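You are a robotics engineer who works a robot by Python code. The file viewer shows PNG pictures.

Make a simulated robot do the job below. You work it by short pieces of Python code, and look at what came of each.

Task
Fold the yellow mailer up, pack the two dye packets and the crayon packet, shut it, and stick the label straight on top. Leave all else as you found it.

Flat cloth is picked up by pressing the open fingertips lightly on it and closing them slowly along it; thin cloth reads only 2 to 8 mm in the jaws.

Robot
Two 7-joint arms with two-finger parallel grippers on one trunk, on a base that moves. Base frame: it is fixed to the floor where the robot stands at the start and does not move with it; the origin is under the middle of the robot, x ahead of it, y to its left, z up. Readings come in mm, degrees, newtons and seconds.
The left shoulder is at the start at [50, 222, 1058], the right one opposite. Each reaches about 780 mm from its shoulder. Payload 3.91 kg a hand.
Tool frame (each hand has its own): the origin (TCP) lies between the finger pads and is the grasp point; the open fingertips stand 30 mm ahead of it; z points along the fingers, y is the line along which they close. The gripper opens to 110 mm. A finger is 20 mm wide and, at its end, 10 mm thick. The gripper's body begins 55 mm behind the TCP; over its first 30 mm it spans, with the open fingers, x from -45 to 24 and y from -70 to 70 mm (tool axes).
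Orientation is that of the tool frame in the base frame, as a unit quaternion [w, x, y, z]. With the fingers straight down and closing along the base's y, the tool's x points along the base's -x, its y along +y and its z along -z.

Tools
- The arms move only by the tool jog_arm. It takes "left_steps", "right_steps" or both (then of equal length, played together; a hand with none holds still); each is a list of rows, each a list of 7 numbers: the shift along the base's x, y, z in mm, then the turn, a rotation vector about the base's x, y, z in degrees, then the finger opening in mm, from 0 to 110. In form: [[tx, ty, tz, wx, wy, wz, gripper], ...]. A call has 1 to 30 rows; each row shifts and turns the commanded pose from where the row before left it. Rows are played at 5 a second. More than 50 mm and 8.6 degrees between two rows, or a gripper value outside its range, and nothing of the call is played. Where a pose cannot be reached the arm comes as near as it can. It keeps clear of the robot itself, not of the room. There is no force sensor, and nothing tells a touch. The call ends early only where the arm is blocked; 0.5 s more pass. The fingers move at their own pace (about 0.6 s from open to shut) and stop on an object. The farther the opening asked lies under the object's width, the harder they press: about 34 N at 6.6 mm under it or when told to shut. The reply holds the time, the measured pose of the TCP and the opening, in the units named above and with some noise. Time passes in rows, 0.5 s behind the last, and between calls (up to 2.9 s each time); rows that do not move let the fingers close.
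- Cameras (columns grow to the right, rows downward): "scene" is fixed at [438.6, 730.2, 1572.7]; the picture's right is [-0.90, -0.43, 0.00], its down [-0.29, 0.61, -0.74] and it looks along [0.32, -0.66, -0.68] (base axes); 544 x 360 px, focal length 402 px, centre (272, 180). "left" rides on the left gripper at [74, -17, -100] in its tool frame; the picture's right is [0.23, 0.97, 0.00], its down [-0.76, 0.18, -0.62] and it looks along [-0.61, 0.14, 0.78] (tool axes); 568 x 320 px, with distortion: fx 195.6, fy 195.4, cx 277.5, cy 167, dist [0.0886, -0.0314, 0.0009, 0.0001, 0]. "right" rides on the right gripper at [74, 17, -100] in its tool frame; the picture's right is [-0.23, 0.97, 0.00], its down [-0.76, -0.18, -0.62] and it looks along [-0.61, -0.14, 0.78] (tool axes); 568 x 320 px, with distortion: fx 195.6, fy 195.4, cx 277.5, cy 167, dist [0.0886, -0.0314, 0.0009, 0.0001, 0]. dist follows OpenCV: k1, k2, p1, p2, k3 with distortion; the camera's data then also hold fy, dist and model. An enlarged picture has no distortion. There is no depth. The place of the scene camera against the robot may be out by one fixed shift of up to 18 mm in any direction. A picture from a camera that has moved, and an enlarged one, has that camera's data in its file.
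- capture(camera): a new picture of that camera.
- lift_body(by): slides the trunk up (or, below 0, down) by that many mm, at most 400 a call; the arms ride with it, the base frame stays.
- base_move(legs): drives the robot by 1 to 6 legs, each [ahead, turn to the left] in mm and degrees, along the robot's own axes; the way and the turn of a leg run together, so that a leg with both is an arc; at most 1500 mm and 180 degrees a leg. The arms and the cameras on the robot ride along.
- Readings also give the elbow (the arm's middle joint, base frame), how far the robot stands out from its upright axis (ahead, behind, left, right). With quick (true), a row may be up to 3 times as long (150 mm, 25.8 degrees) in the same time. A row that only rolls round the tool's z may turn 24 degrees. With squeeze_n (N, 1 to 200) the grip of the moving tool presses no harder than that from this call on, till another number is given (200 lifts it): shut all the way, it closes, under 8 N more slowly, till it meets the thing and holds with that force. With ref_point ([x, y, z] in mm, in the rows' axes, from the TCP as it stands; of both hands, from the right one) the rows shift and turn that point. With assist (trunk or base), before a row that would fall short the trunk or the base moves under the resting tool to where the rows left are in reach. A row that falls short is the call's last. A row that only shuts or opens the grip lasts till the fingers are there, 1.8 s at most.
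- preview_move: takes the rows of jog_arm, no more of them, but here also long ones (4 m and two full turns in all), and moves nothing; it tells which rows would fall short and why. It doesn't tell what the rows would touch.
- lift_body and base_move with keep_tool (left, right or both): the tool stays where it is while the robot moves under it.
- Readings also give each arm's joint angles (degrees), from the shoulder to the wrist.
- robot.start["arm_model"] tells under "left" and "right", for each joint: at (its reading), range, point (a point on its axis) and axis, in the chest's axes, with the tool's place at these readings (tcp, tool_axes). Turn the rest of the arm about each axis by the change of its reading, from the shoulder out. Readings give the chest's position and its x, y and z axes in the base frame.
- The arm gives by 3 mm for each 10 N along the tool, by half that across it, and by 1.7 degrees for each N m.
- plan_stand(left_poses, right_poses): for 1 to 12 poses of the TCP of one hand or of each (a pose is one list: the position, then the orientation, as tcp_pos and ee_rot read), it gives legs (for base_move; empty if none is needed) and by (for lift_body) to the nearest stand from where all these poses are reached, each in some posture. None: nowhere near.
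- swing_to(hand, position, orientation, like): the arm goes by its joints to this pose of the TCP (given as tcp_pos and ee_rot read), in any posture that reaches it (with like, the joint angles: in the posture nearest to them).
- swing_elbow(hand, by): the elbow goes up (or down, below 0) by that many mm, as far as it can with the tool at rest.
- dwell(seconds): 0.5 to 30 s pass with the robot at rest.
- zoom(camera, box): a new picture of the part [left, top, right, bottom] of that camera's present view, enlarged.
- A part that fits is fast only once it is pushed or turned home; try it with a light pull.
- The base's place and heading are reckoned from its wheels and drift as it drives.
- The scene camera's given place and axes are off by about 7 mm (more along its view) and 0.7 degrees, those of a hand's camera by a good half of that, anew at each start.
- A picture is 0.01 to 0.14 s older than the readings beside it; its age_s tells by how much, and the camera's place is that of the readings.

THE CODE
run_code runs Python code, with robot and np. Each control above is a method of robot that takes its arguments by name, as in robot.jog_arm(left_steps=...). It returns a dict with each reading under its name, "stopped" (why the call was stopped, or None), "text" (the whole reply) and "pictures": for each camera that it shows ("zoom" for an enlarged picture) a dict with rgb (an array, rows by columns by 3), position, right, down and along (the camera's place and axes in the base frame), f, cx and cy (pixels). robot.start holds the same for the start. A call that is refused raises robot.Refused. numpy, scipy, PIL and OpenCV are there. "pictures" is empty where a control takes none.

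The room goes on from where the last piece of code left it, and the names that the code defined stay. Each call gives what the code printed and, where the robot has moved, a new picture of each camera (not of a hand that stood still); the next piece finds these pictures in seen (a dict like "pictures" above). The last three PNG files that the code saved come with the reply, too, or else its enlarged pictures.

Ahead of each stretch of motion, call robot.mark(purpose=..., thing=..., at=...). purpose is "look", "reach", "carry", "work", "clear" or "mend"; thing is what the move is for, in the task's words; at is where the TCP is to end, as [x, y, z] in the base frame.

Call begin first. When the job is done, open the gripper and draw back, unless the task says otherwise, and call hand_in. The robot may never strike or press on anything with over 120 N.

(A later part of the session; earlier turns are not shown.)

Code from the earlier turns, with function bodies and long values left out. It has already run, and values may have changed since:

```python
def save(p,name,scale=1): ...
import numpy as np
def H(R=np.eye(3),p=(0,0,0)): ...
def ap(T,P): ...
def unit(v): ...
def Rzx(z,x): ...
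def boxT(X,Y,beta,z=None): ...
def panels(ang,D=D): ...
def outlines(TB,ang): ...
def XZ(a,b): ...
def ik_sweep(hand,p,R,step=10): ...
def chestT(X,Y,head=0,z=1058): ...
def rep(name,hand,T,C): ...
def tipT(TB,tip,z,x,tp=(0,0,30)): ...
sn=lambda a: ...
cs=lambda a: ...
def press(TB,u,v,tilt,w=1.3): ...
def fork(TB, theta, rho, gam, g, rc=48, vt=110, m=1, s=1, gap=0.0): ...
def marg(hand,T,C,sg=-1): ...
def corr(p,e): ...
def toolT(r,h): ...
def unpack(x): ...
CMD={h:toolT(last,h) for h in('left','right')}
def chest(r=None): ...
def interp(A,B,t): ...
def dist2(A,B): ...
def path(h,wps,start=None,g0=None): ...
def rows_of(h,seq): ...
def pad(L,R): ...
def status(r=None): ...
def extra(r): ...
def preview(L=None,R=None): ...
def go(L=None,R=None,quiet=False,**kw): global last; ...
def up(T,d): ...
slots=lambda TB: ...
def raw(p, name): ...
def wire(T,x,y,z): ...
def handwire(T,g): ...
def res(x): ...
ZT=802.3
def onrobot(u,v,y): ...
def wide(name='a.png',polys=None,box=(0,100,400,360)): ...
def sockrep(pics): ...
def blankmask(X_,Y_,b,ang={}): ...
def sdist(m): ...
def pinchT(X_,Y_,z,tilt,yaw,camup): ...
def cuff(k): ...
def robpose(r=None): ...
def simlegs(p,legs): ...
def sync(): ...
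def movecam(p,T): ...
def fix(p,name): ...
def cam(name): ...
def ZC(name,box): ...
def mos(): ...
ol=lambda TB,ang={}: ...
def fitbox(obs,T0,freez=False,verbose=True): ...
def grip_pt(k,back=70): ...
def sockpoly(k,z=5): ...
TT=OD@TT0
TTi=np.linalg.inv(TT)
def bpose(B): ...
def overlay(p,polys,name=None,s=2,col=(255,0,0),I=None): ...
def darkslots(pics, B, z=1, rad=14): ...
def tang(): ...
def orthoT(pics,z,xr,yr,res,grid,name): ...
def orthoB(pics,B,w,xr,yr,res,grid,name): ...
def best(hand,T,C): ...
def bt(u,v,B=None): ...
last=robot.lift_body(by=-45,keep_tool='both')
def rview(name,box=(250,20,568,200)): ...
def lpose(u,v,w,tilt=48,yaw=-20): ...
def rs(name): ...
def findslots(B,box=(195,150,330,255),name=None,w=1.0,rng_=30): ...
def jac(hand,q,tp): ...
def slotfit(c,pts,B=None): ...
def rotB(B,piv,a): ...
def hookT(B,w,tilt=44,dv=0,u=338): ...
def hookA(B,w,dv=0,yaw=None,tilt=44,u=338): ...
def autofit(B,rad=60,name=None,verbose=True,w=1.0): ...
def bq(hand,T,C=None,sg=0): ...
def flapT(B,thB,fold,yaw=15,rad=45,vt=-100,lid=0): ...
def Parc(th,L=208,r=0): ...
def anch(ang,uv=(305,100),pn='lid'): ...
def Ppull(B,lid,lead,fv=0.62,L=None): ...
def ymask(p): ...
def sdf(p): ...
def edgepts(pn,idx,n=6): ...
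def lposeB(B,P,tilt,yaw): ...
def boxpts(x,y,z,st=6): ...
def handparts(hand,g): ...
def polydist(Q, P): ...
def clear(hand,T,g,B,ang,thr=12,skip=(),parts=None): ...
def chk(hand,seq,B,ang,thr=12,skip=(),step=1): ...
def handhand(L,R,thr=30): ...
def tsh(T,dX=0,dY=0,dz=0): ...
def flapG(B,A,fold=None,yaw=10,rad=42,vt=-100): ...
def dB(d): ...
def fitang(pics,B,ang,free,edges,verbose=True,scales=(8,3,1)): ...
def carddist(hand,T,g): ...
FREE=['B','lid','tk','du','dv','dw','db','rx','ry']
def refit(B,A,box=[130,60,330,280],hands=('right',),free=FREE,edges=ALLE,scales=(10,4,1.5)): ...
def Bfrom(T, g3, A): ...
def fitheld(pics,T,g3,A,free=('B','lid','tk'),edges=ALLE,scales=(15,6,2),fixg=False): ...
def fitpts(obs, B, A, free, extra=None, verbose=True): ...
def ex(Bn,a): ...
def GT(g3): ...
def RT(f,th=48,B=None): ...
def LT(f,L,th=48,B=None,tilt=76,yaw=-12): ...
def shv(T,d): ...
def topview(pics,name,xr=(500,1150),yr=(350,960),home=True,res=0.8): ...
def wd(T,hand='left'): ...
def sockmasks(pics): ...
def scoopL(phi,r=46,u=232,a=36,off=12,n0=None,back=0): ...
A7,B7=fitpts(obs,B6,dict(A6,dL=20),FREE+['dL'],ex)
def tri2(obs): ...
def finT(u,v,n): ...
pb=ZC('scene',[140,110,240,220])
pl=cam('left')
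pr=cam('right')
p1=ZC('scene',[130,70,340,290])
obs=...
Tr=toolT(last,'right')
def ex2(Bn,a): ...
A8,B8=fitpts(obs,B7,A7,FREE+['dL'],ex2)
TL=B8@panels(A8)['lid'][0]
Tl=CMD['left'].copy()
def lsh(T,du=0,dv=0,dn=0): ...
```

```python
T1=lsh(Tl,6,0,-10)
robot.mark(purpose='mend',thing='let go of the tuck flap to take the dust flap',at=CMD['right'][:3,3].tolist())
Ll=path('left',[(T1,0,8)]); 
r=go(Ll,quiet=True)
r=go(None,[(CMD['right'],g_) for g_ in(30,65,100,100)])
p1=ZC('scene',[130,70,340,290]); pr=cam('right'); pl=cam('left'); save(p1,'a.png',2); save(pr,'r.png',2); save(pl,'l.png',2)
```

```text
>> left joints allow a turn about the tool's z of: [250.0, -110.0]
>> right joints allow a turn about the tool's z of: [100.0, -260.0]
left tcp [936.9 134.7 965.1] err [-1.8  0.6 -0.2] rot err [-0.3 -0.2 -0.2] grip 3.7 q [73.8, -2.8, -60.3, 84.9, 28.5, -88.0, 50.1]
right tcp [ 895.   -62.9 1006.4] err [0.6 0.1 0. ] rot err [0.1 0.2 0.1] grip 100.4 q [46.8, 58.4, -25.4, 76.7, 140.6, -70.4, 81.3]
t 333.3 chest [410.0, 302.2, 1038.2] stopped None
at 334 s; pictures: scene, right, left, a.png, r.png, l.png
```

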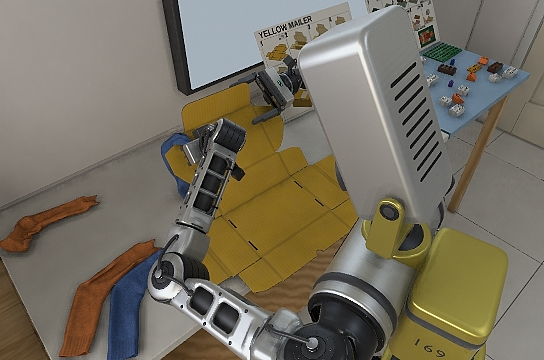

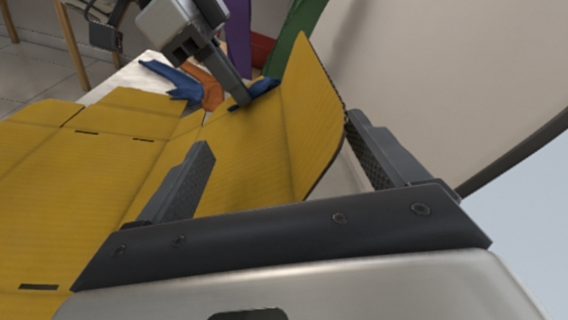

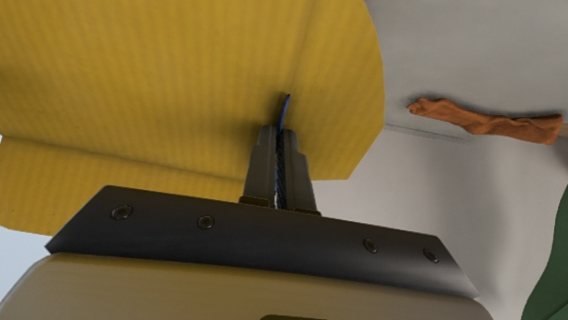

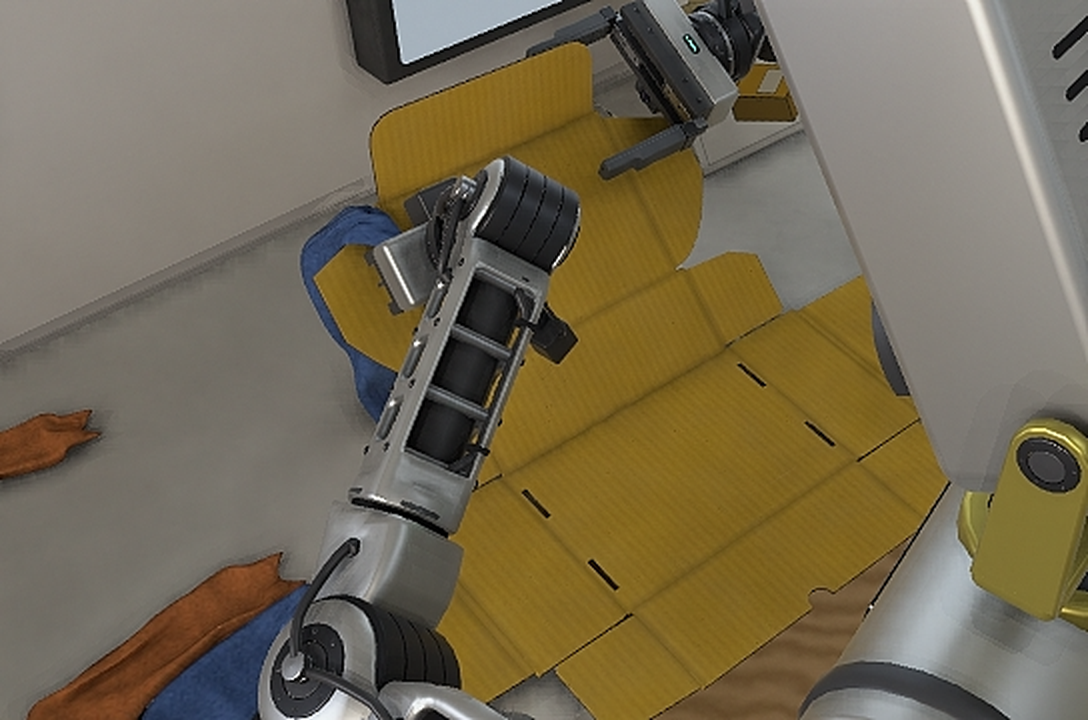

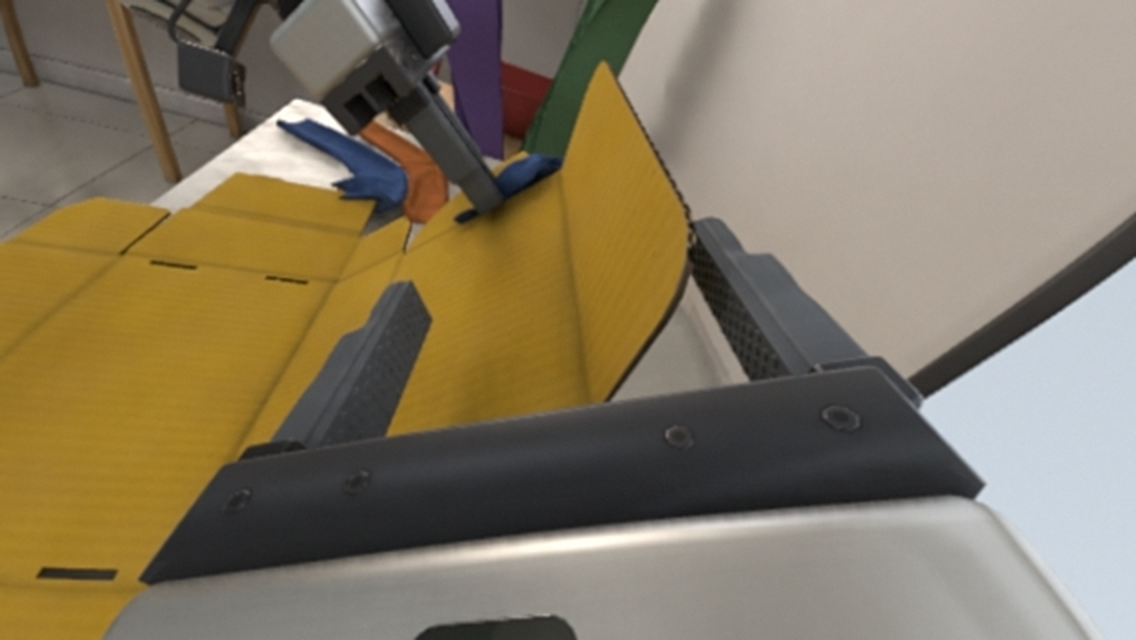

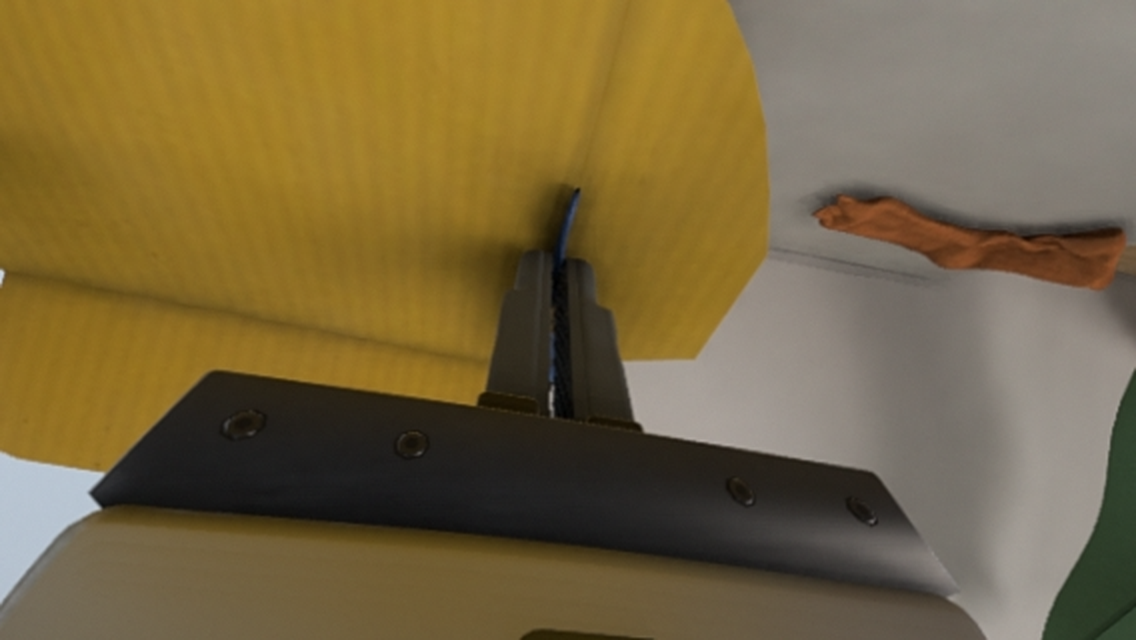

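```python
obs=[(p1,(536,503),'base',(40.4,111.5)),(p1,(603,574),'base',(-40.4,111.5)),(p1,(752,374),'base',(40.4,-111.5)),(p1,(820,433),'base',(-40.4,-111.5)),
 (p1,(314,277),'dL',(275.5,177)),(p1,(755,253),'eBR',(137,-187.5)),(p1,(593,111),'tk',(305,-103.5)),(p1,(376,124),'tk',(370,99)),(p1,(586,46),'tk',(370,-99)),(p1,(678,268),'lid',(155.5,-108.5)),
 (pr,(173,264),'base',(-40.4,111.5)),(pr,(286,279),'base',(40.4,111.5)),(pr,(77,573),'base',(40.4,-111.5)),(pl,(696,358),'dL',(275.5,177)),(pl,(768,258),'dL',(221.5,177)),(pr,(604,62),'tk',(372,97)),(pr,(409,220),'eBL',(137,187.5)),(pl,(3,270),'tk',(305,-103.5))]
A9,B9=fitpts(obs,B7,dict(A7,tk=35,dL=0),FREE+['dL']); TL=B9@panels(A9)['lid'][0]
GL=np.linalg.inv(TL)@CMD['left']; print(GL.round(2),bpose(B9),(TTi@B9)[:3,2].round(2))
overlay(p1,ol(B9,A9),'a.png'); print(ap(TTi,last['left_elbow']) if 'left_elbow' in last else [k for k in last if 'elbow' in k])
```

```text
{'B': 36.2, 'lid': 6.1, 'tk': 38.6, 'du': -2.2, 'dv': 3.0, 'dw': 10.5, 'db': 1.4, 'rx': 1.3, 'ry': -4.8, 'dL': 2.1} res [ 1. -1.  0. -1.  1.  0.  1.  0. -1. -3.  1. -0.  4. -1. -4. -1.  1. -6. -0.  2.  1.  1.  1.  1. -0. -2.  0.  3. -0. -5. -2.  0. -1. -2.  1. -1.]
[[ -1.    0.    0.  249.1]
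 [  0.    1.   -0.  108.8]
 [ -0.   -0.   -1.   33.5]
 [  0.    0.    0.    1. ]] [640.9 377.   -1.6 813.8] [-0.1 -0.   1. ]
[536.9 707.4 963.7]
at 334 s; pictures: a.png
```

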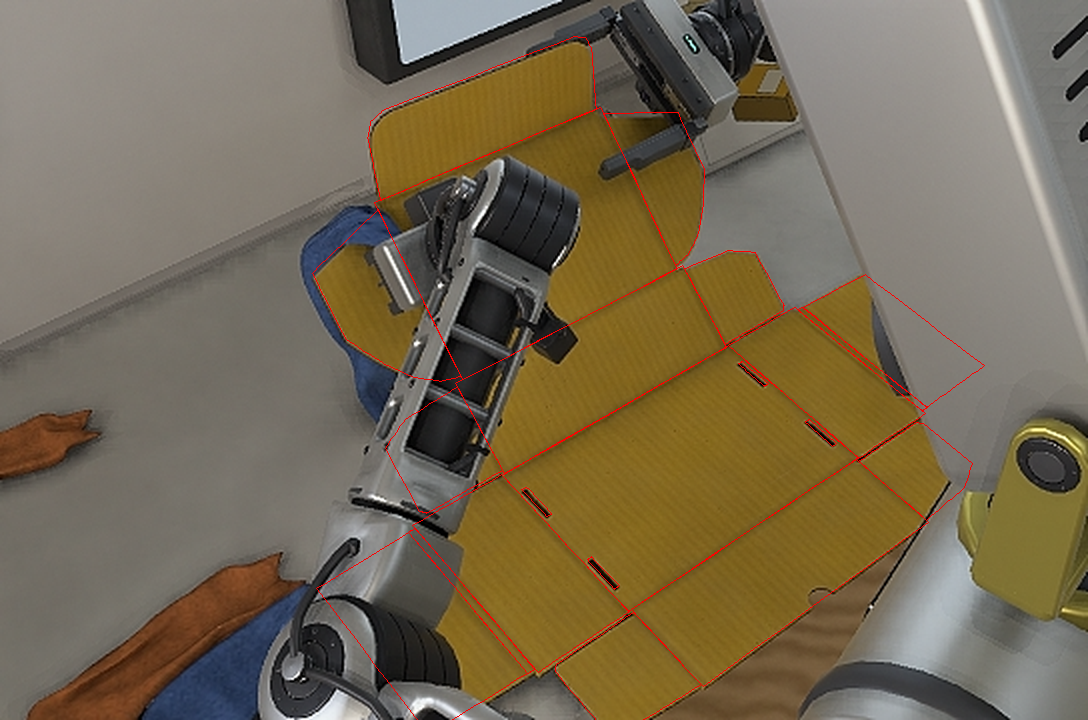

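```python
from scipy.spatial import cKDTree
def hp(hand,T,g): return ap(T,np.concatenate(list(handparts(hand,g).values())))
def hh(Tl,gl,Tr,gr): return float(cKDTree(hp('left',Tl,gl)).query(hp('right',Tr,gr))[0].min())
def finP(TLx,tau=0,sig=0,u=249,v=108.8,n=4):
    z=unit(np.array([-np.tan(np.radians(tau)),np.tan(np.radians(sig)),-1.])); R=Rzx(z,(-1,0,0))
    return TLx@H(R,np.array([u,v,n])-z*30)
def dflapP(TLx,phi,gam,u=222,r=22,side=-1,off=0,back=0):
    e=np.array([0,cs(phi),sn(phi)]);m=np.array([0,-sn(phi),cs(phi)]);U=np.array([1.,0,0])
    z=sn(gam)*U-cs(gam)*e; R=Rzx(z,side*(cs(gam)*U+sn(gam)*e))
    return TLx@H(R,np.array([u,108.5,0])+r*e-off*m-z*(30+back))
for beta,cx,cy in((15,650,380),(30,670,360),(40,690,345)):
  for lid in(35,45):
    Bq=boxT(cx,cy,beta,ZT+1); Aq={'B':lid,'tk':38,'dL':12}; TLq=Bq@panels(Aq)['lid'][0]
    Tl_=finP(TLq,15,20)
    for phi,gam in((45,25),(45,40),(75,40)):
        Tr_=dflapP(TLq,phi,gam,u=218)
        print(beta,lid,phi,gam,'L',bq('left',Tl_,sg=-1),'R',bq('right',Tr_,sg=-1),'hh',round(hh(Tl_,4,Tr_,60 if phi<50 else 3)),clear('right',Tr_,60 if phi<50 else 3,Bq,Aq,8,skip=('dL',)),ap(TTi@Tr_,(0,0,-190)).round(),ap(TTi@Tl_,(0,0,-190)).round())
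```

```text
15 35 45 25 L (3, [97, -19, -89, 36, 68, -99, 60]) R (6, [108, -16, -127, 78, 63, -104, 96]) hh 20 [] [607. 643. 959.] [ 780.  452. 1100.]
15 35 45 40 L (3, [97, -19, -89, 36, 68, -99, 60]) R (11, [36, -11, -55, 86, -63, -98, 31]) hh 21 [('cam', 'oL', 5), ('cam', 'table', 6)] [586. 615. 913.] [ 780.  452. 1100.]
15 35 75 40 L (3, [97, -19, -89, 36, 68, -99, 60]) R (22, [37, 4, -55, 110, -36, -93, 44]) hh 8 [] [581. 525. 954.] [ 780.  452. 1100.]
15 45 45 25 L (11, [100, -11, -91, 59, 65, -101, 76]) R (6, [40, -16, -54, 84, -63, -108, 34]) hh 20 [] [582. 636. 948.] [ 730.  438. 1107.]
15 45 45 40 L (11, [100, -11, -91, 59, 65, -101, 76]) R (12, [39, -7, -63, 88, -66, -102, 39]) hh 21 [('cam', 'oL', 0), ('cam', 'sL', 6), ('cam', 'table', 1)] [569. 610. 898.] [ 730.  438. 1107.]
15 45 75 40 L (11, [100, -11, -91, 59, 65, -101, 76]) R (27, [32, 5, -57, 113, -48, -87, 47]) hh 8 [] [558. 519. 933.] [ 730.  438. 1107.]
30 35 45 25 L (7, [98, -16, -91, 41, 72, -106, 75]) R (9, [114, -13, -127, 96, 57, -99, 101]) hh 20 [] [560. 603. 959.] [ 777.  463. 1100.]
30 35 45 40 L (7, [98, -16, -91, 41, 72, -106, 75]) R (19, [31, -4, -59, 102, -58, -91, 26]) hh 21 [('cam', 'oL', 5), ('cam', 'table', 6)] [548. 570. 913.] [ 777.  463. 1100.]
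30 35 75 40 L (7, [98, -16, -91, 41, 72, -106, 75]) R (23, [103, 15, -120, 120, 14, -91, 108]) hh 8 [] [566. 482. 954.] [ 777.  463. 1100.]
30 45 45 25 L (10, [105, -12, -98, 58, 77, -104, 90]) R (12, [35, -9, -59, 101, -57, -103, 28]) hh 20 [] [538. 590. 948.] [ 732.  437. 1107.]
30 45 45 40 L (10, [105, -12, -98, 58, 77, -104, 90]) R (20, [34, 1, -67, 104, -61, -94, 36]) hh 21 [('cam', 'oL', 0), ('cam', 'sL', 6), ('cam', 'table', 1)] [532. 561. 898.] [ 732.  437. 1107.]
30 45 75 40 L (10, [105, -12, -98, 58, 77, -104, 90]) R (20, [54, 24, -80, 124, -27, -91, 66]) hh 8 [] [545. 470. 933.] [ 732.  437. 1107.]
40 35 45 25 L (7, [102, -16, -99, 41, 84, -106, 86]) R (13, [111, -6, -123, 107, 45, -101, 99]) hh 20 [] [540. 565. 959.] [ 778.  465. 1100.]
40 35 45 40 L (7, [102, -16, -99, 41, 84, -106, 86]) R (25, [28, 3, -60, 112, -52, -85, 23]) hh 21 [('cam', 'oL', 5), ('cam', 'table', 6)] [533. 531. 913.] [ 778.  465. 1100.]
40 35 75 40 L (7, [102, -16, -99, 41, 84, -106, 86]) R (17, [105, 21, -124, 126, 7, -83, 108]) hh 8 [] [566. 447. 954.] [ 778.  465. 1100.]
40 45 45 25 L (7, [109, -15, -105, 54, 87, -105, 98]) R (16, [25, -6, -56, 112, -57, -92, 20]) hh 20 [] [520. 548. 948.] [ 737.  432. 1107.]
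40 45 45 40 L (7, [109, -15, -105, 54, 87, -105, 98]) R (27, [32, 8, -68, 114, -57, -88, 35]) hh 21 [('cam', 'oL', 0), ('cam', 'sL', 6), ('cam', 'table', 1)] [519. 519. 898.] [ 737.  432. 1107.]
40 45 75 40 L (7, [109, -15, -105, 54, 87, -105, 98]) R (14, [109, 16, -133, 130, -2, -93, 120]) hh 8 [] [548. 432. 933.] [ 737.  432. 1107.]
at 334 s; pictures: none, as the robot has not moved
```

```python
def segd(a0,a1,b0,b1):
    t=np.linspace(0,1,15)[:,None]; A_=a0+(a1-a0)*t;B_=b0+(b1-b0)*t; return np.linalg.norm(A_[:,None]-B_[None],axis=2).min()
def ikb(hand,T,C=None,sg=-1,near=None):
    C=chest() if C is None else C
    Tl=np.linalg.inv(C)@T; s=1 if hand=='left' else -1
    o=[k for k in ik_sweep(hand,Tl[:3,3],Tl[:3,:3],12) if (sg==0 or k[1][5]*sg>0)]
    if not o: return None
    b_=max(o,key=lambda k:min(k[0],22)+min(s*k[2][1],260)/40); return b_[0],b_[1],ap(C,b_[2]),ap(T,(0,0,-190))
res=[]
for beta,cx,cy in((35,690,350),(45,715,335),(55,730,320)):
  for lid in(32,42):
    Bq=boxT(cx,cy,beta,ZT+1); Aq={'B':lid,'tk':38,'dL':8}; TLq=Bq@panels(Aq)['lid'][0]
    for tau,sig in((0,0),(10,5),(0,12)):
        Tl_=finP(TLq,tau,sig); kl=ikb('left',Tl_)
        if kl is None: continue
        for phi,gam,side in((30,10,-1),(30,25,-1),(40,25,-1),(40,33,-1),(35,30,1)):
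            Tr_=dflapP(TLq,phi,gam,u=215,side=side); kr=ikb('right',Tr_)
            if kr is None: continue
            c=clear('right',Tr_,60,Bq,Aq,10,skip=('dL',))
            res.append((min(kl[0],kr[0]),beta,lid,tau,sig,phi,gam,side,round(kl[0]),round(kr[0]),round(hh(Tl_,4,Tr_,60)),round(segd(kl[2],kl[3],kr[2],kr[3])),c,kr[1].round().tolist(),round(kr[2][2])))
for x in sorted(res,key=lambda x:-x[0]):
    if x[10]>=18 and not x[12]: print(x[1:])
```

```text
(45, 32, 10, 5, 40, 33, -1, 19, 23, 22, 208, [], [29.0, 0.0, -58.0, 110.0, -48.0, -89.0, 15.0], 784)
(55, 32, 10, 5, 30, 25, -1, 18, 22, 21, 230, [], [27.0, -0.0, -60.0, 113.0, -53.0, -93.0, 9.0], 776)
(55, 32, 10, 5, 40, 33, -1, 18, 22, 22, 240, [], [35.0, 13.0, -66.0, 122.0, -36.0, -91.0, 20.0], 802)
(45, 42, 10, 5, 30, 25, -1, 17, 17, 21, 221, [], [28.0, -6.0, -59.0, 103.0, -64.0, -94.0, 19.0], 783)
(35, 32, 10, 5, 40, 33, -1, 20, 16, 22, 190, [], [32.0, -7.0, -57.0, 99.0, -54.0, -94.0, 19.0], 795)
(45, 32, 10, 5, 30, 25, -1, 19, 15, 21, 194, [], [30.0, -8.0, -58.0, 99.0, -58.0, -96.0, 12.0], 792)
(55, 42, 10, 5, 30, 25, -1, 13, 25, 21, 235, [], [24.0, 2.0, -62.0, 117.0, -59.0, -89.0, 16.0], 770)
(35, 42, 10, 5, 30, 25, -1, 20, 10, 21, 216, [], [31.0, -13.0, -57.0, 91.0, -69.0, -99.0, 23.0], 800)
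(35, 32, 10, 5, 30, 25, -1, 20, 8, 21, 181, [], [34.0, -15.0, -55.0, 86.0, -63.0, -101.0, 17.0], 810)
at 334 s; pictures: none, as the robot has not moved
```

```python
res=[]
for dz in(90,160):
 Cq=up(chest(),dz)
 for beta,cx,cy in((35,690,350),(45,715,335),(55,730,320),(65,750,315)):
  for lid in(28,36):
    Bq=boxT(cx,cy,beta,ZT+1); Aq={'B':lid,'tk':38,'dL':8}; TLq=Bq@panels(Aq)['lid'][0]
    for tau,sig in((10,5),(18,5)):
        Tl_=finP(TLq,tau,sig); kl=ikb('left',Tl_,Cq)
        if kl is None: continue
        for phi,gam,side in((30,25,-1),(40,25,-1),(40,35,-1)):
            Tr_=dflapP(TLq,phi,gam,u=215,side=side); kr=ikb('right',Tr_,Cq)
            if kr is None: continue
            c=clear('right',Tr_,60,Bq,Aq,10,skip=('dL',)); k2=ikb('right',dflapP(TLq,85,gam,u=215),Cq)
            res.append((min(kl[0],kr[0]),dz,beta,lid,tau,phi,gam,round(kl[0]),round(kr[0]),round(k2[0]) if k2 else None,round(hh(Tl_,4,Tr_,60)),round(segd(kl[2],kl[3],kr[2],kr[3])),c,kr[1].round().astype(int).tolist(),ap(TTi,kr[2]).round().tolist()))
for x in sorted(res,key=lambda x:-x[0])[:40]:
    if x[10]>=18 and not x[12]: print(x[1:])
```

```text
(90, 65, 28, 18, 30, 25, 24, 25, 23, 24, 276, [], [32, 15, -78, 111, -43, -90, 27], [541.0, 217.0, 883.0])
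(160, 65, 28, 18, 30, 25, 23, 27, 30, 24, 274, [], [34, 16, -88, 100, -44, -88, 42], [548.0, 217.0, 958.0])
(90, 65, 28, 18, 40, 25, 24, 23, 23, 25, 258, [], [46, 22, -87, 118, -24, -92, 39], [595.0, 200.0, 933.0])
(160, 65, 28, 18, 40, 25, 23, 23, 30, 25, 257, [], [58, 18, -109, 107, -20, -92, 62], [624.0, 224.0, 1039.0])
(90, 55, 28, 18, 30, 25, 21, 25, 24, 24, 251, [], [26, 5, -68, 101, -51, -90, 23], [505.0, 263.0, 864.0])
(90, 55, 28, 18, 40, 25, 21, 26, 24, 25, 235, [], [28, 9, -67, 109, -39, -89, 24], [524.0, 242.0, 872.0])
(90, 65, 28, 10, 30, 25, 21, 25, 23, 21, 259, [], [32, 15, -78, 111, -43, -90, 27], [541.0, 217.0, 883.0])
(160, 55, 28, 18, 30, 25, 21, 26, 23, 24, 251, [], [28, 7, -77, 90, -50, -89, 38], [515.0, 257.0, 938.0])
(160, 55, 28, 18, 40, 25, 21, 24, 23, 25, 234, [], [39, 13, -86, 99, -31, -91, 46], [567.0, 235.0, 973.0])
(90, 55, 28, 10, 30, 25, 20, 25, 24, 21, 238, [], [26, 5, -68, 101, -51, -90, 23], [505.0, 263.0, 864.0])
(160, 65, 28, 10, 30, 25, 20, 27, 30, 21, 257, [], [34, 16, -88, 100, -44, -88, 42], [548.0, 217.0, 958.0])
(90, 55, 36, 18, 30, 25, 20, 26, 20, 24, 258, [], [24, 7, -69, 104, -57, -89, 29], [501.0, 249.0, 860.0])
(90, 55, 36, 18, 40, 25, 20, 28, 20, 25, 244, [], [26, 12, -68, 112, -45, -87, 30], [516.0, 226.0, 868.0])
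(160, 55, 36, 18, 30, 25, 20, 26, 28, 24, 257, [], [26, 9, -77, 93, -56, -89, 45], [511.0, 243.0, 935.0])
(160, 55, 36, 18, 40, 25, 20, 24, 28, 25, 242, [], [38, 16, -87, 102, -39, -91, 52], [562.0, 219.0, 969.0])
(90, 45, 36, 18, 30, 25, 19, 20, 23, 24, 221, [], [28, -2, -67, 91, -58, -95, 32], [508.0, 298.0, 871.0])
(90, 45, 36, 18, 40, 25, 19, 22, 23, 25, 207, [], [30, 4, -67, 100, -47, -93, 33], [523.0, 273.0, 875.0])
(160, 55, 28, 10, 30, 25, 19, 26, 23, 21, 237, [], [28, 7, -77, 90, -50, -89, 38], [515.0, 257.0, 938.0])
(90, 45, 28, 10, 30, 25, 19, 19, 27, 21, 200, [], [30, -4, -66, 87, -53, -95, 27], [512.0, 310.0, 877.0])
(160, 65, 36, 18, 30, 25, 19, 27, 27, 24, 285, [], [33, 18, -89, 103, -50, -88, 49], [544.0, 203.0, 957.0])
at 334 s; pictures: none, as the robot has not moved
```

```python
def hhd(Tl,gl,Tr,gr):
    o=[]
    for a,Qa in handparts('left',gl).items():
        t=cKDTree(ap(Tl,Qa))
        for b,Qb in handparts('right',gr).items(): o.append((round(float(t.query(ap(Tr,Qb))[0].min())),a,b))
    return sorted(o)[:3]
Cq=up(chest(),140); Bq=boxT(732,325,55,ZT+1); Aq={'B':32,'tk':38,'dL':4}; TLq=Bq@panels(Aq)['lid'][0]; Tl_=TLq@GL
print(ikb('left',Tl_,Cq)[:2])
for phi,gam,u,g,off in((35,25,214,50,10),(30,25,214,46,9),(25,20,212,40,7),(40,25,214,56,12)):
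    for back,gg,o_ in((50,g,off),(0,g,off),(0,3,0)):
        Tr_=dflapP(TLq,phi,gam,u=u,r=21,off=o_,back=back); k=ikb('right',Tr_,Cq)
        print(phi,gam,back,gg,round(k[0]),hhd(Tl_,4,Tr_,gg),clear('right',Tr_,gg,Bq,Aq,12))
```

```text
(21.138514219869933, array([  85.3,   -1.9, -102.9,   74.7,   58.8,  -90.7,  119.6]))
35 25 50 50 27 [(34, 'body', 'f-'), (42, 'hous', 'body'), (43, 'hous', 'f-')] []
35 25 0 50 27 [(2, 'hous', 'body'), (5, 'body', 'body'), (16, 'f+', 'f-')] [('f+', 'dL', 4)]
35 25 0 3 26 [(2, 'hous', 'body'), (5, 'body', 'body'), (16, 'f+', 'f-')] [('f+', 'dL', 0), ('f-', 'dL', 10)]
30 25 50 46 26 [(36, 'body', 'f-'), (48, 'f+', 'f-'), (49, 'body', 'body')] []
30 25 0 46 25 [(6, 'body', 'body'), (12, 'hous', 'body'), (16, 'f+', 'f-')] [('f+', 'dL', 5), ('cam', 'oL', 10), ('cam', 'sL', 6), ('cam', 'iL', 6), ('cam', 'table', 7)]
30 25 0 3 24 [(5, 'body', 'body'), (6, 'hous', 'body'), (17, 'f+', 'f-')] [('f+', 'dL', 0), ('f-', 'dL', 9)]
25 20 50 40 20 [(35, 'body', 'f-'), (51, 'f+', 'f-'), (52, 'body', 'body')] []
25 20 0 40 22 [(6, 'body', 'body'), (18, 'f+', 'f-'), (20, 'hous', 'body')] [('f+', 'dL', 5), ('cam', 'iL', 8), ('cam', 'table', 7)]
25 20 0 3 23 [(4, 'body', 'body'), (14, 'hous', 'body'), (19, 'f+', 'f-')] [('f+', 'dL', 0), ('f-', 'dL', 8), ('cam', 'iL', 12)]
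40 25 50 56 28 [(31, 'body', 'f-'), (32, 'hous', 'body'), (37, 'hous', 'f-')] []
40 25 0 56 23 [(2, 'hous', 'body'), (5, 'body', 'body'), (16, 'f+', 'f-')] [('f+', 'dL', 3)]
40 25 0 3 22 [(2, 'hous', 'body'), (5, 'body', 'body'), (16, 'f+', 'f-')] [('f+', 'dL', 1), ('f-', 'dL', 11)]
at 334 s; pictures: none, as the robot has not moved
```

```python
for beta,cx,cy in((50,722,332),(58,738,322)):
  Bq=boxT(cx,cy,beta,ZT+1); Aq={'B':32,'tk':38,'dL':10}; TLq=Bq@panels(Aq)['lid'][0]
  for sig in(12,20):
    Tl_=finP(TLq,0,sig,n=5); kl=ikb('left',Tl_,Cq); print('L',beta,sig,kl and (round(kl[0]),kl[1].round()),clear('left',Tl_,4,Bq,Aq,10))
    for phi,gam,u,g,off in((35,25,212,46,8),(35,32,214,46,8),(40,32,214,50,10)):
        Tr_=dflapP(TLq,phi,gam,u=u,r=21,off=off); k=ikb('right',Tr_,Cq)
        print('  ',phi,gam,round(k[0]),hhd(Tl_,4,Tr_,g),clear('right',Tr_,g,Bq,Aq,12),round(segd(kl[2],kl[3],k[2],k[3])))
```

```text
L 50 12 (12, array([  77.,  -11.,  -90.,   54.,   49., -103.,  102.])) [('f+', 'lid', 6), ('f+', 'dL', 5), ('f-', 'lid', 3), ('f-', 'dL', 5)]
   35 25 23 [(15, 'body', 'body'), (18, 'f+', 'f-'), (23, 'f-', 'f-')] [('f+', 'dL', 6)] 196
   35 32 23 [(17, 'f+', 'f-'), (22, 'body', 'body'), (22, 'f-', 'f-')] [('f+', 'dL', 6), ('cam', 'oL', 1), ('cam', 'sL', 3), ('cam', 'iL', 4), ('cam', 'table', 2)] 216
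   40 32 25 [(17, 'f+', 'f-'), (18, 'body', 'body'), (21, 'f-', 'f-')] [('f+', 'dL', 6), ('cam', 'oL', 6), ('cam', 'sL', 8), ('cam', 'iL', 9), ('cam', 'table', 7)] 208
L 50 20 (2, array([  75.,  -21.,  -87.,   36.,   44., -105.,   95.])) [('f+', 'lid', 6), ('f+', 'dL', 5), ('f-', 'lid', 1), ('f-', 'dL', 5)]
   35 25 23 [(18, 'f+', 'f-'), (25, 'f-', 'f-'), (26, 'body', 'body')] [('f+', 'dL', 6)] 186
   35 32 23 [(17, 'f+', 'f-'), (25, 'f-', 'f-'), (31, 'body', 'body')] [('f+', 'dL', 6), ('cam', 'oL', 1), ('cam', 'sL', 3), ('cam', 'iL', 4), ('cam', 'table', 2)] 206
   40 32 25 [(17, 'f+', 'f-'), (23, 'f-', 'f-'), (25, 'body', 'body')] [('f+', 'dL', 6), ('cam', 'oL', 6), ('cam', 'sL', 8), ('cam', 'iL', 9), ('cam', 'table', 7)] 197
L 58 12 (10, array([  82.,  -13.,  -99.,   53.,   62., -102.,  112.])) [('f+', 'lid', 6), ('f+', 'dL', 5), ('f-', 'lid', 3), ('f-', 'dL', 5)]
   35 25 22 [(15, 'body', 'body'), (18, 'f+', 'f-'), (23, 'f-', 'f-')] [('f+', 'dL', 6)] 223
   35 32 23 [(17, 'f+', 'f-'), (22, 'body', 'body'), (22, 'f-', 'f-')] [('f+', 'dL', 6), ('cam', 'oL', 1), ('cam', 'sL', 3), ('cam', 'iL', 4), ('cam', 'table', 2)] 239
   40 32 25 [(17, 'f+', 'f-'), (18, 'body', 'body'), (21, 'f-', 'f-')] [('f+', 'dL', 6), ('cam', 'oL', 6), ('cam', 'sL', 8), ('cam', 'iL', 9), ('cam', 'table', 7)] 232
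L 58 20 (1, array([  75.,  -22.,  -86.,   34.,   46., -109.,  101.])) [('f+', 'lid', 6), ('f+', 'dL', 5), ('f-', 'lid', 1), ('f-', 'dL', 5)]
   35 25 22 [(18, 'f+', 'f-'), (25, 'f-', 'f-'), (26, 'body', 'body')] [('f+', 'dL', 6)] 196
   35 32 23 [(17, 'f+', 'f-'), (25, 'f-', 'f-'), (31, 'body', 'body')] [('f+', 'dL', 6), ('cam', 'oL', 1), ('cam', 'sL', 3), ('cam', 'iL', 4), ('cam', 'table', 2)] 217
   40 32 25 [(17, 'f+', 'f-'), (23, 'f-', 'f-'), (25, 'body', 'body')] [('f+', 'dL', 6), ('cam', 'oL', 6), ('cam', 'sL', 8), ('cam', 'iL', 9), ('cam', 'table', 7)] 209
at 334 s; pictures: none, as the robot has not moved
```

```python
T0=CMD['right'].copy(); T1=shv(T0,-B9[:3,1]*75+np.array([0,0,12.]))
Tw=pinchT(660,190,ZT+135,25,15,False)
Tm=interp(T1,Tw,.5); Tm[:3,3]=ap(TT,(770,150,ZT+215))
Rr=path('right',[(T1,100,30),(Tm,70,40),(Tw,46,40)])
chk('right',Rr,B9,A9,14); print(min(carddist('right',*s_) for s_ in Rr)); handhand(None,Rr); preview(None,Rr)
```

```text
right 0 [('f+', 'tk', 12), ('body', 'dR', 8)]
126.6751418352037
hand-hand min 126 at row 0
preview 19 rows: every row is in reach
at 337 s; pictures: scene
```

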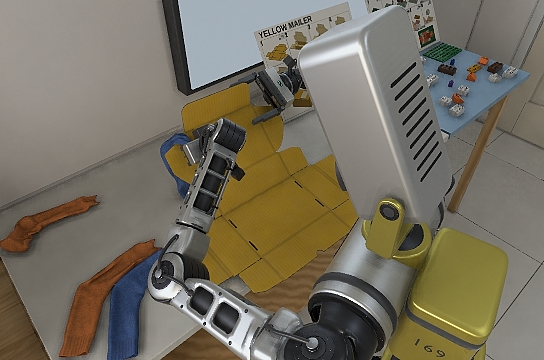

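```python
Tw=pinchT(705,190,ZT+125,25,15,False); Tm=interp(T1,Tw,.5); Tm[:3,3]=ap(TT,(790,150,ZT+215))
Rr=path('right',[(T1,100,30),(Tm,70,40),(Tw,46,40)]); chk('right',Rr[1:],B9,A9,14)
robot.mark(purpose='mend',thing='bring the right hand round to the left dust flap',at=Tw[:3,3].tolist())
r=go(None,Rr)
TLkeep=CMD['left'].copy(); z0=chest()[2,3]
last=robot.lift_body(by=115,keep_tool='left'); extra(last)
print(toolT(last,'left')[:3,3]-TLkeep[:3,3],toolT(last,'right')[:3,3]-CMD['right'][:3,3],chest()[2,3]-z0)
CMD['right']=toolT(last,'right'); status()
```

```text
>> right joints allow a turn about the tool's z of: [130.0, -210.0]
left tcp [937.  134.6 965. ] err [-1.7  0.5 -0.3] rot err [-0.3 -0.2 -0.2] grip 3.7 q [73.5, -2.7, -60.5, 85.0, 28.4, -87.8, 50.2]
right tcp [721.6 -91.1 958.1] err [ 0.5 -1.8  0.4] rot err [-0.4  0.   0.1] grip 46.3 q [49.0, 94.9, -29.3, 132.2, 89.4, -83.4, 40.3]
t 341.7 chest [408.4, 300.7, 1040.3] stopped None
[-1.5  0.4 -0.9] [ -0.6  -1.2 114.4] 113.40000000000009
left tcp [937.2 134.5 964.4] err [-1.5  0.4 -0.9] rot err [-0.3 -0.2 -0.2] grip 3.7 q [62.3, 0.4, -68.8, 84.4, 19.8, -76.7, 54.9]
right tcp [ 720.5  -90.5 1072.1] err [0. 0. 0.] rot err [0. 0. 0.] grip 46.3 q [48.6, 94.9, -28.8, 131.9, 89.7, -83.4, 40.1]
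t 344.0 chest [409.1, 301.8, 1153.7] stopped None
at 344 s; pictures: scene, right
```

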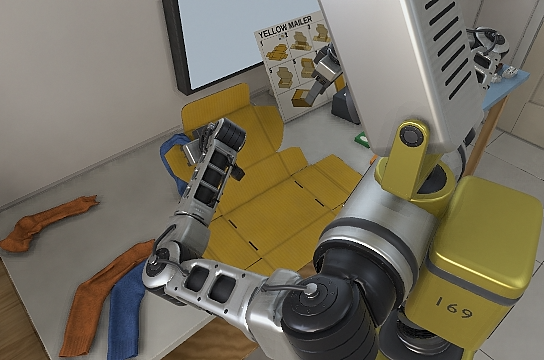

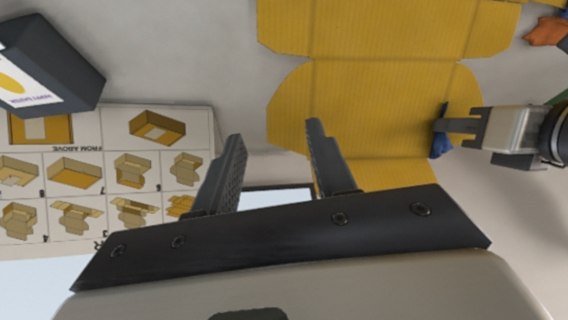

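```python
keys=[(650,392,12,42,3),(668,385,26,38,6),(694,365,40,34,9),(722,340,54,31,11)]
Lw=[]
for cx,cy,be,lid,sig in keys:
    Bq=boxT(cx,cy,be,ZT+1); Aq={'B':lid,'tk':38,'dL':8}; TLq=Bq@panels(Aq)['lid'][0]; T=finP(TLq,0,sig,n=4.5); Lw.append((T,0,14,4))
    O=np.concatenate([ap(TTi,P) for P in outlines(Bq,Aq).values()]); print(ap(TTi@T,(0,0,30)).round(),'Xmin',O[:,0].min().round(),'Ymin pt',O[O[:,1].argmin()].round(),'card',np.linalg.norm(O[:,:2]-(935,84),axis=1).min().round(),bq('left',T,sg=-1))
Ll=path('left',Lw); handhand(Ll,None); preview(Ll)
```

```text
[825. 540. 922.] Xmin 470.0 Ymin pt [639. 103. 803.] card 165.0 (24, [97, 2, -112, 83, 55, -68, 93])
[809. 575. 913.] Xmin 462.0 Ymin pt [727. 102. 803.] card 114.0 (24, [90, 2, -103, 78, 54, -84, 95])
[790. 588. 903.] Xmin 460.0 Ymin pt [820. 105. 803.] card 112.0 (20, [88, -2, -102, 70, 60, -93, 102])
[765. 584. 896.] Xmin 454.0 Ymin pt [907. 118. 803.] card 44.0 (14, [91, -8, -108, 62, 75, -95, 113])
hand-hand min 155 at row 18
preview 19 rows: every row is in reach
at 347 s; pictures: scene
```

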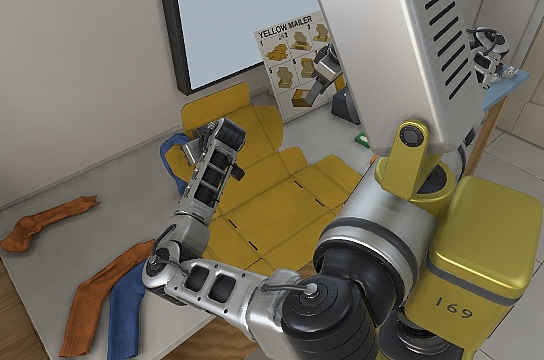

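```python
robot.mark(purpose='mend',thing='turn the mailer so the dust flap faces the right hand',at=Ll[-1][0][:3,3].tolist())
r=go(Ll)
p1=ZC('scene',[100,110,370,330]); pr=cam('right'); pl=cam('left'); overlay(p1,ol(Bq,Aq),'a.png'); overlay(pr,ol(Bq,Aq),'r.png'); overlay(pl,ol(Bq,Aq),'l.png')
print(ap(TTi,last['left_elbow']),ap(TTi,last['right_elbow']))
```

```text
>> left joints allow a turn about the tool's z of: [280.0, -70.0]
left tcp [917.1 238.  919.8] err [-2.3 -0.9 -0.2] rot err [ 0.4 -0.4 -0.2] grip 4.2 q [67.6, -8.0, -71.4, 63.1, 30.3, -114.7, 98.0]
right tcp [ 720.6  -90.5 1072.6] err [0.1 0.  0.5] rot err [0. 0. 0.] grip 46.3 q [48.5, 94.9, -28.9, 131.9, 89.6, -83.3, 40.1]
t 351.7 chest [410.7, 301.0, 1155.0] stopped None
[ 530.8  674.2 1047.4] [ 453.6  -58.1 1179.4]
at 352 s; pictures: scene, left, a.png, r.png, l.png
```

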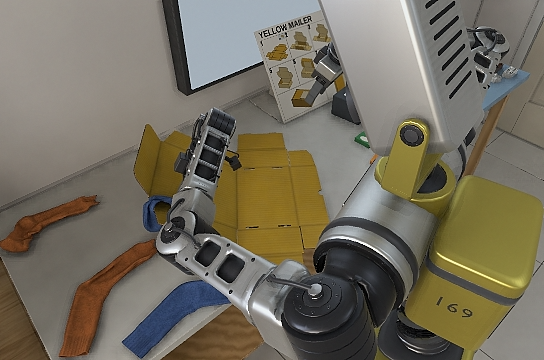

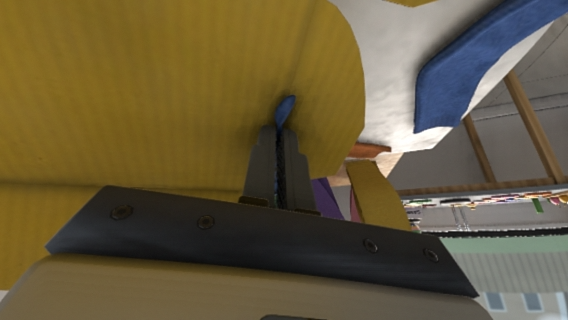

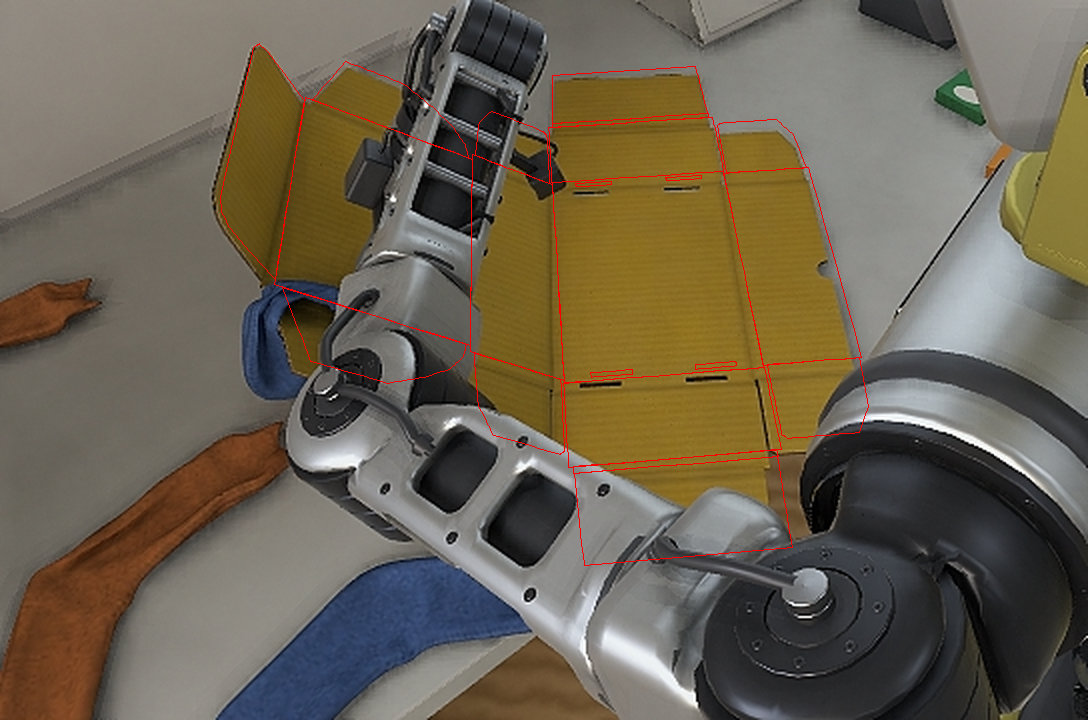

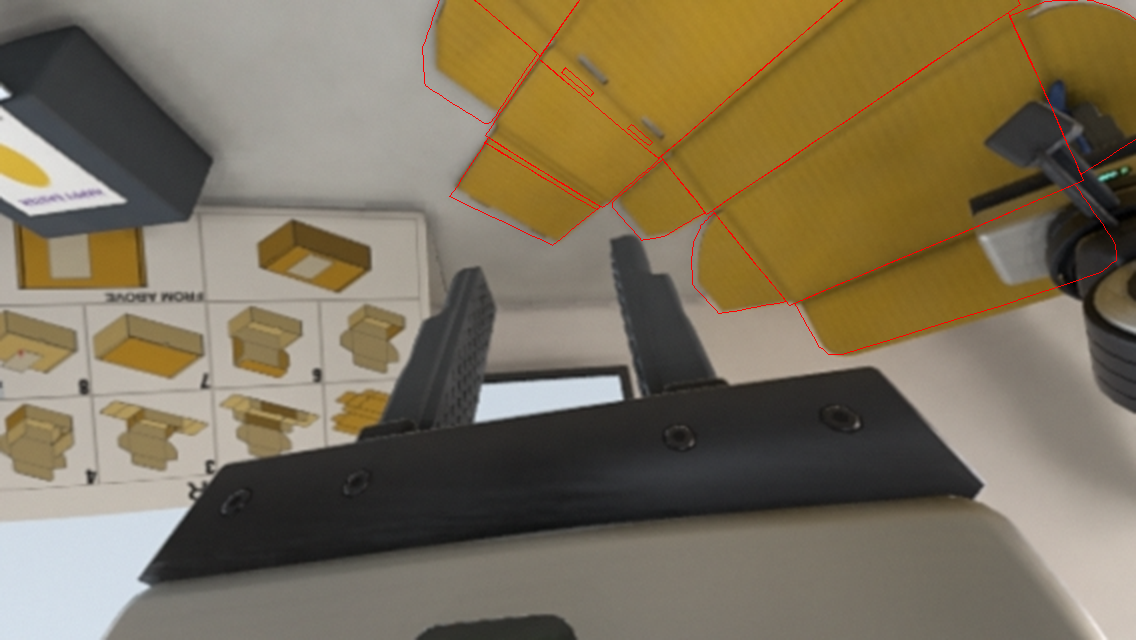

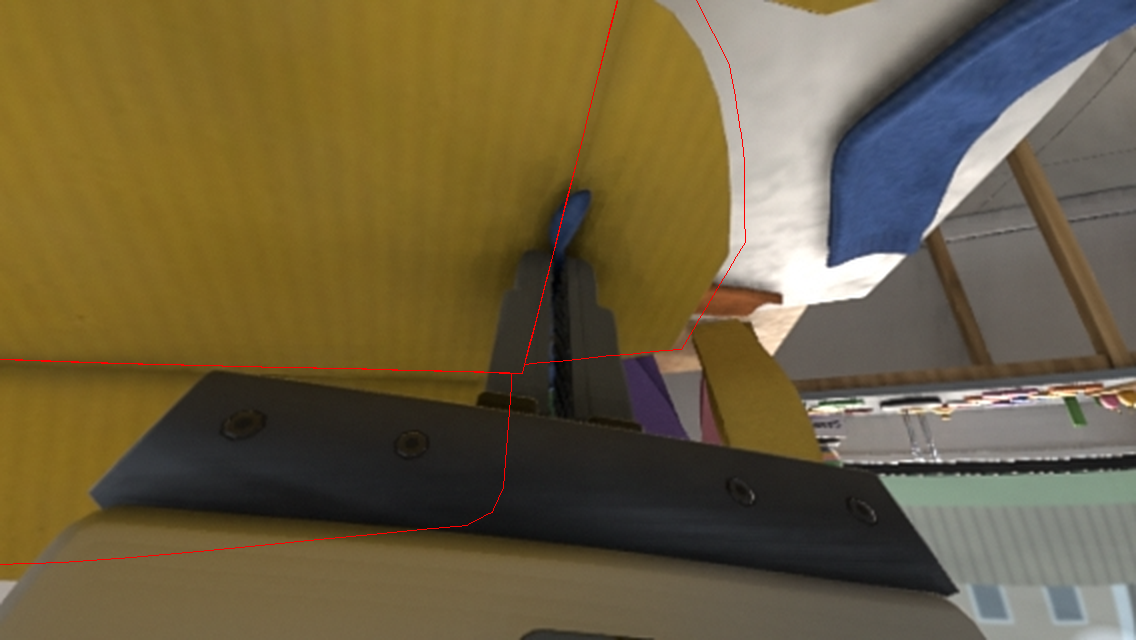

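```python
obs=[(p1,(601,384),'base',(40.4,111.5)),(p1,(707,379),'base',(-40.4,111.5)),(p1,(590,193),'base',(40.4,-111.5)),(p1,(682,188),'base',(-40.4,-111.5)),
 (p1,(279,323),'dL',(275.5,177)),(p1,(348,69),'dR',(275.5,-177)),(p1,(256,46),'tk',(371,-98)),(p1,(303,100),'tk',(305,-103.5)),
 (pr,(592,70),'base',(-40.4,-111.5)),(pr,(652,128),'base',(40.4,-111.5)),(pr,(794,304),'lid',(305,-108.5)),(pr,(1017,14),'lid',(155.5,108.5)),(pr,(719,312),'dR',(275.5,-177)),(pl,(677,350),'dL',(275.5,177)),(pl,(729,258),'dL',(221.5,177)),(pl,(827,14),'eBL',(137,187.5))]
A10,B10=fitpts(obs,Bq,Aq,FREE+['dL']); TL=B10@panels(A10)['lid'][0]
print((np.linalg.inv(TL)@toolT(last,'left')).round(2),bpose(B10),(TTi@B10)[:3,2].round(2))
overlay(pl,ol(B10,A10),'l.png'); save(ZC('left',[340,0,568,160]),'b.png',2); topview(mos(),'a.png',xr=(420,1150))
```

```text
{'B': 12.8, 'lid': 26.5, 'tk': 27.3, 'du': 9.8, 'dv': 16.1, 'dw': 5.2, 'db': -3.0, 'rx': 0.1, 'ry': -0.3, 'dL': 17.9} res [-9. -0. -8.  1.  0. -2. -0.  0. 17. 34. -0. -2. -0. -1.  2.  2.  7. -1.  5.  1. -2.  1. -5. -1.  1. -2. -3. 15. -3.  0. 30. -1.]
[[ -1.   -0.   -0.1 243.4]
 [ -0.    1.    0.2  97.6]
 [  0.1   0.2  -1.   49.3]
 [  0.    0.    0.    1. ]] [714.7 357.4  51.  808.5] [-0. -0.  1.]
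at 358 s; pictures: l.png, b.png, a.png
```

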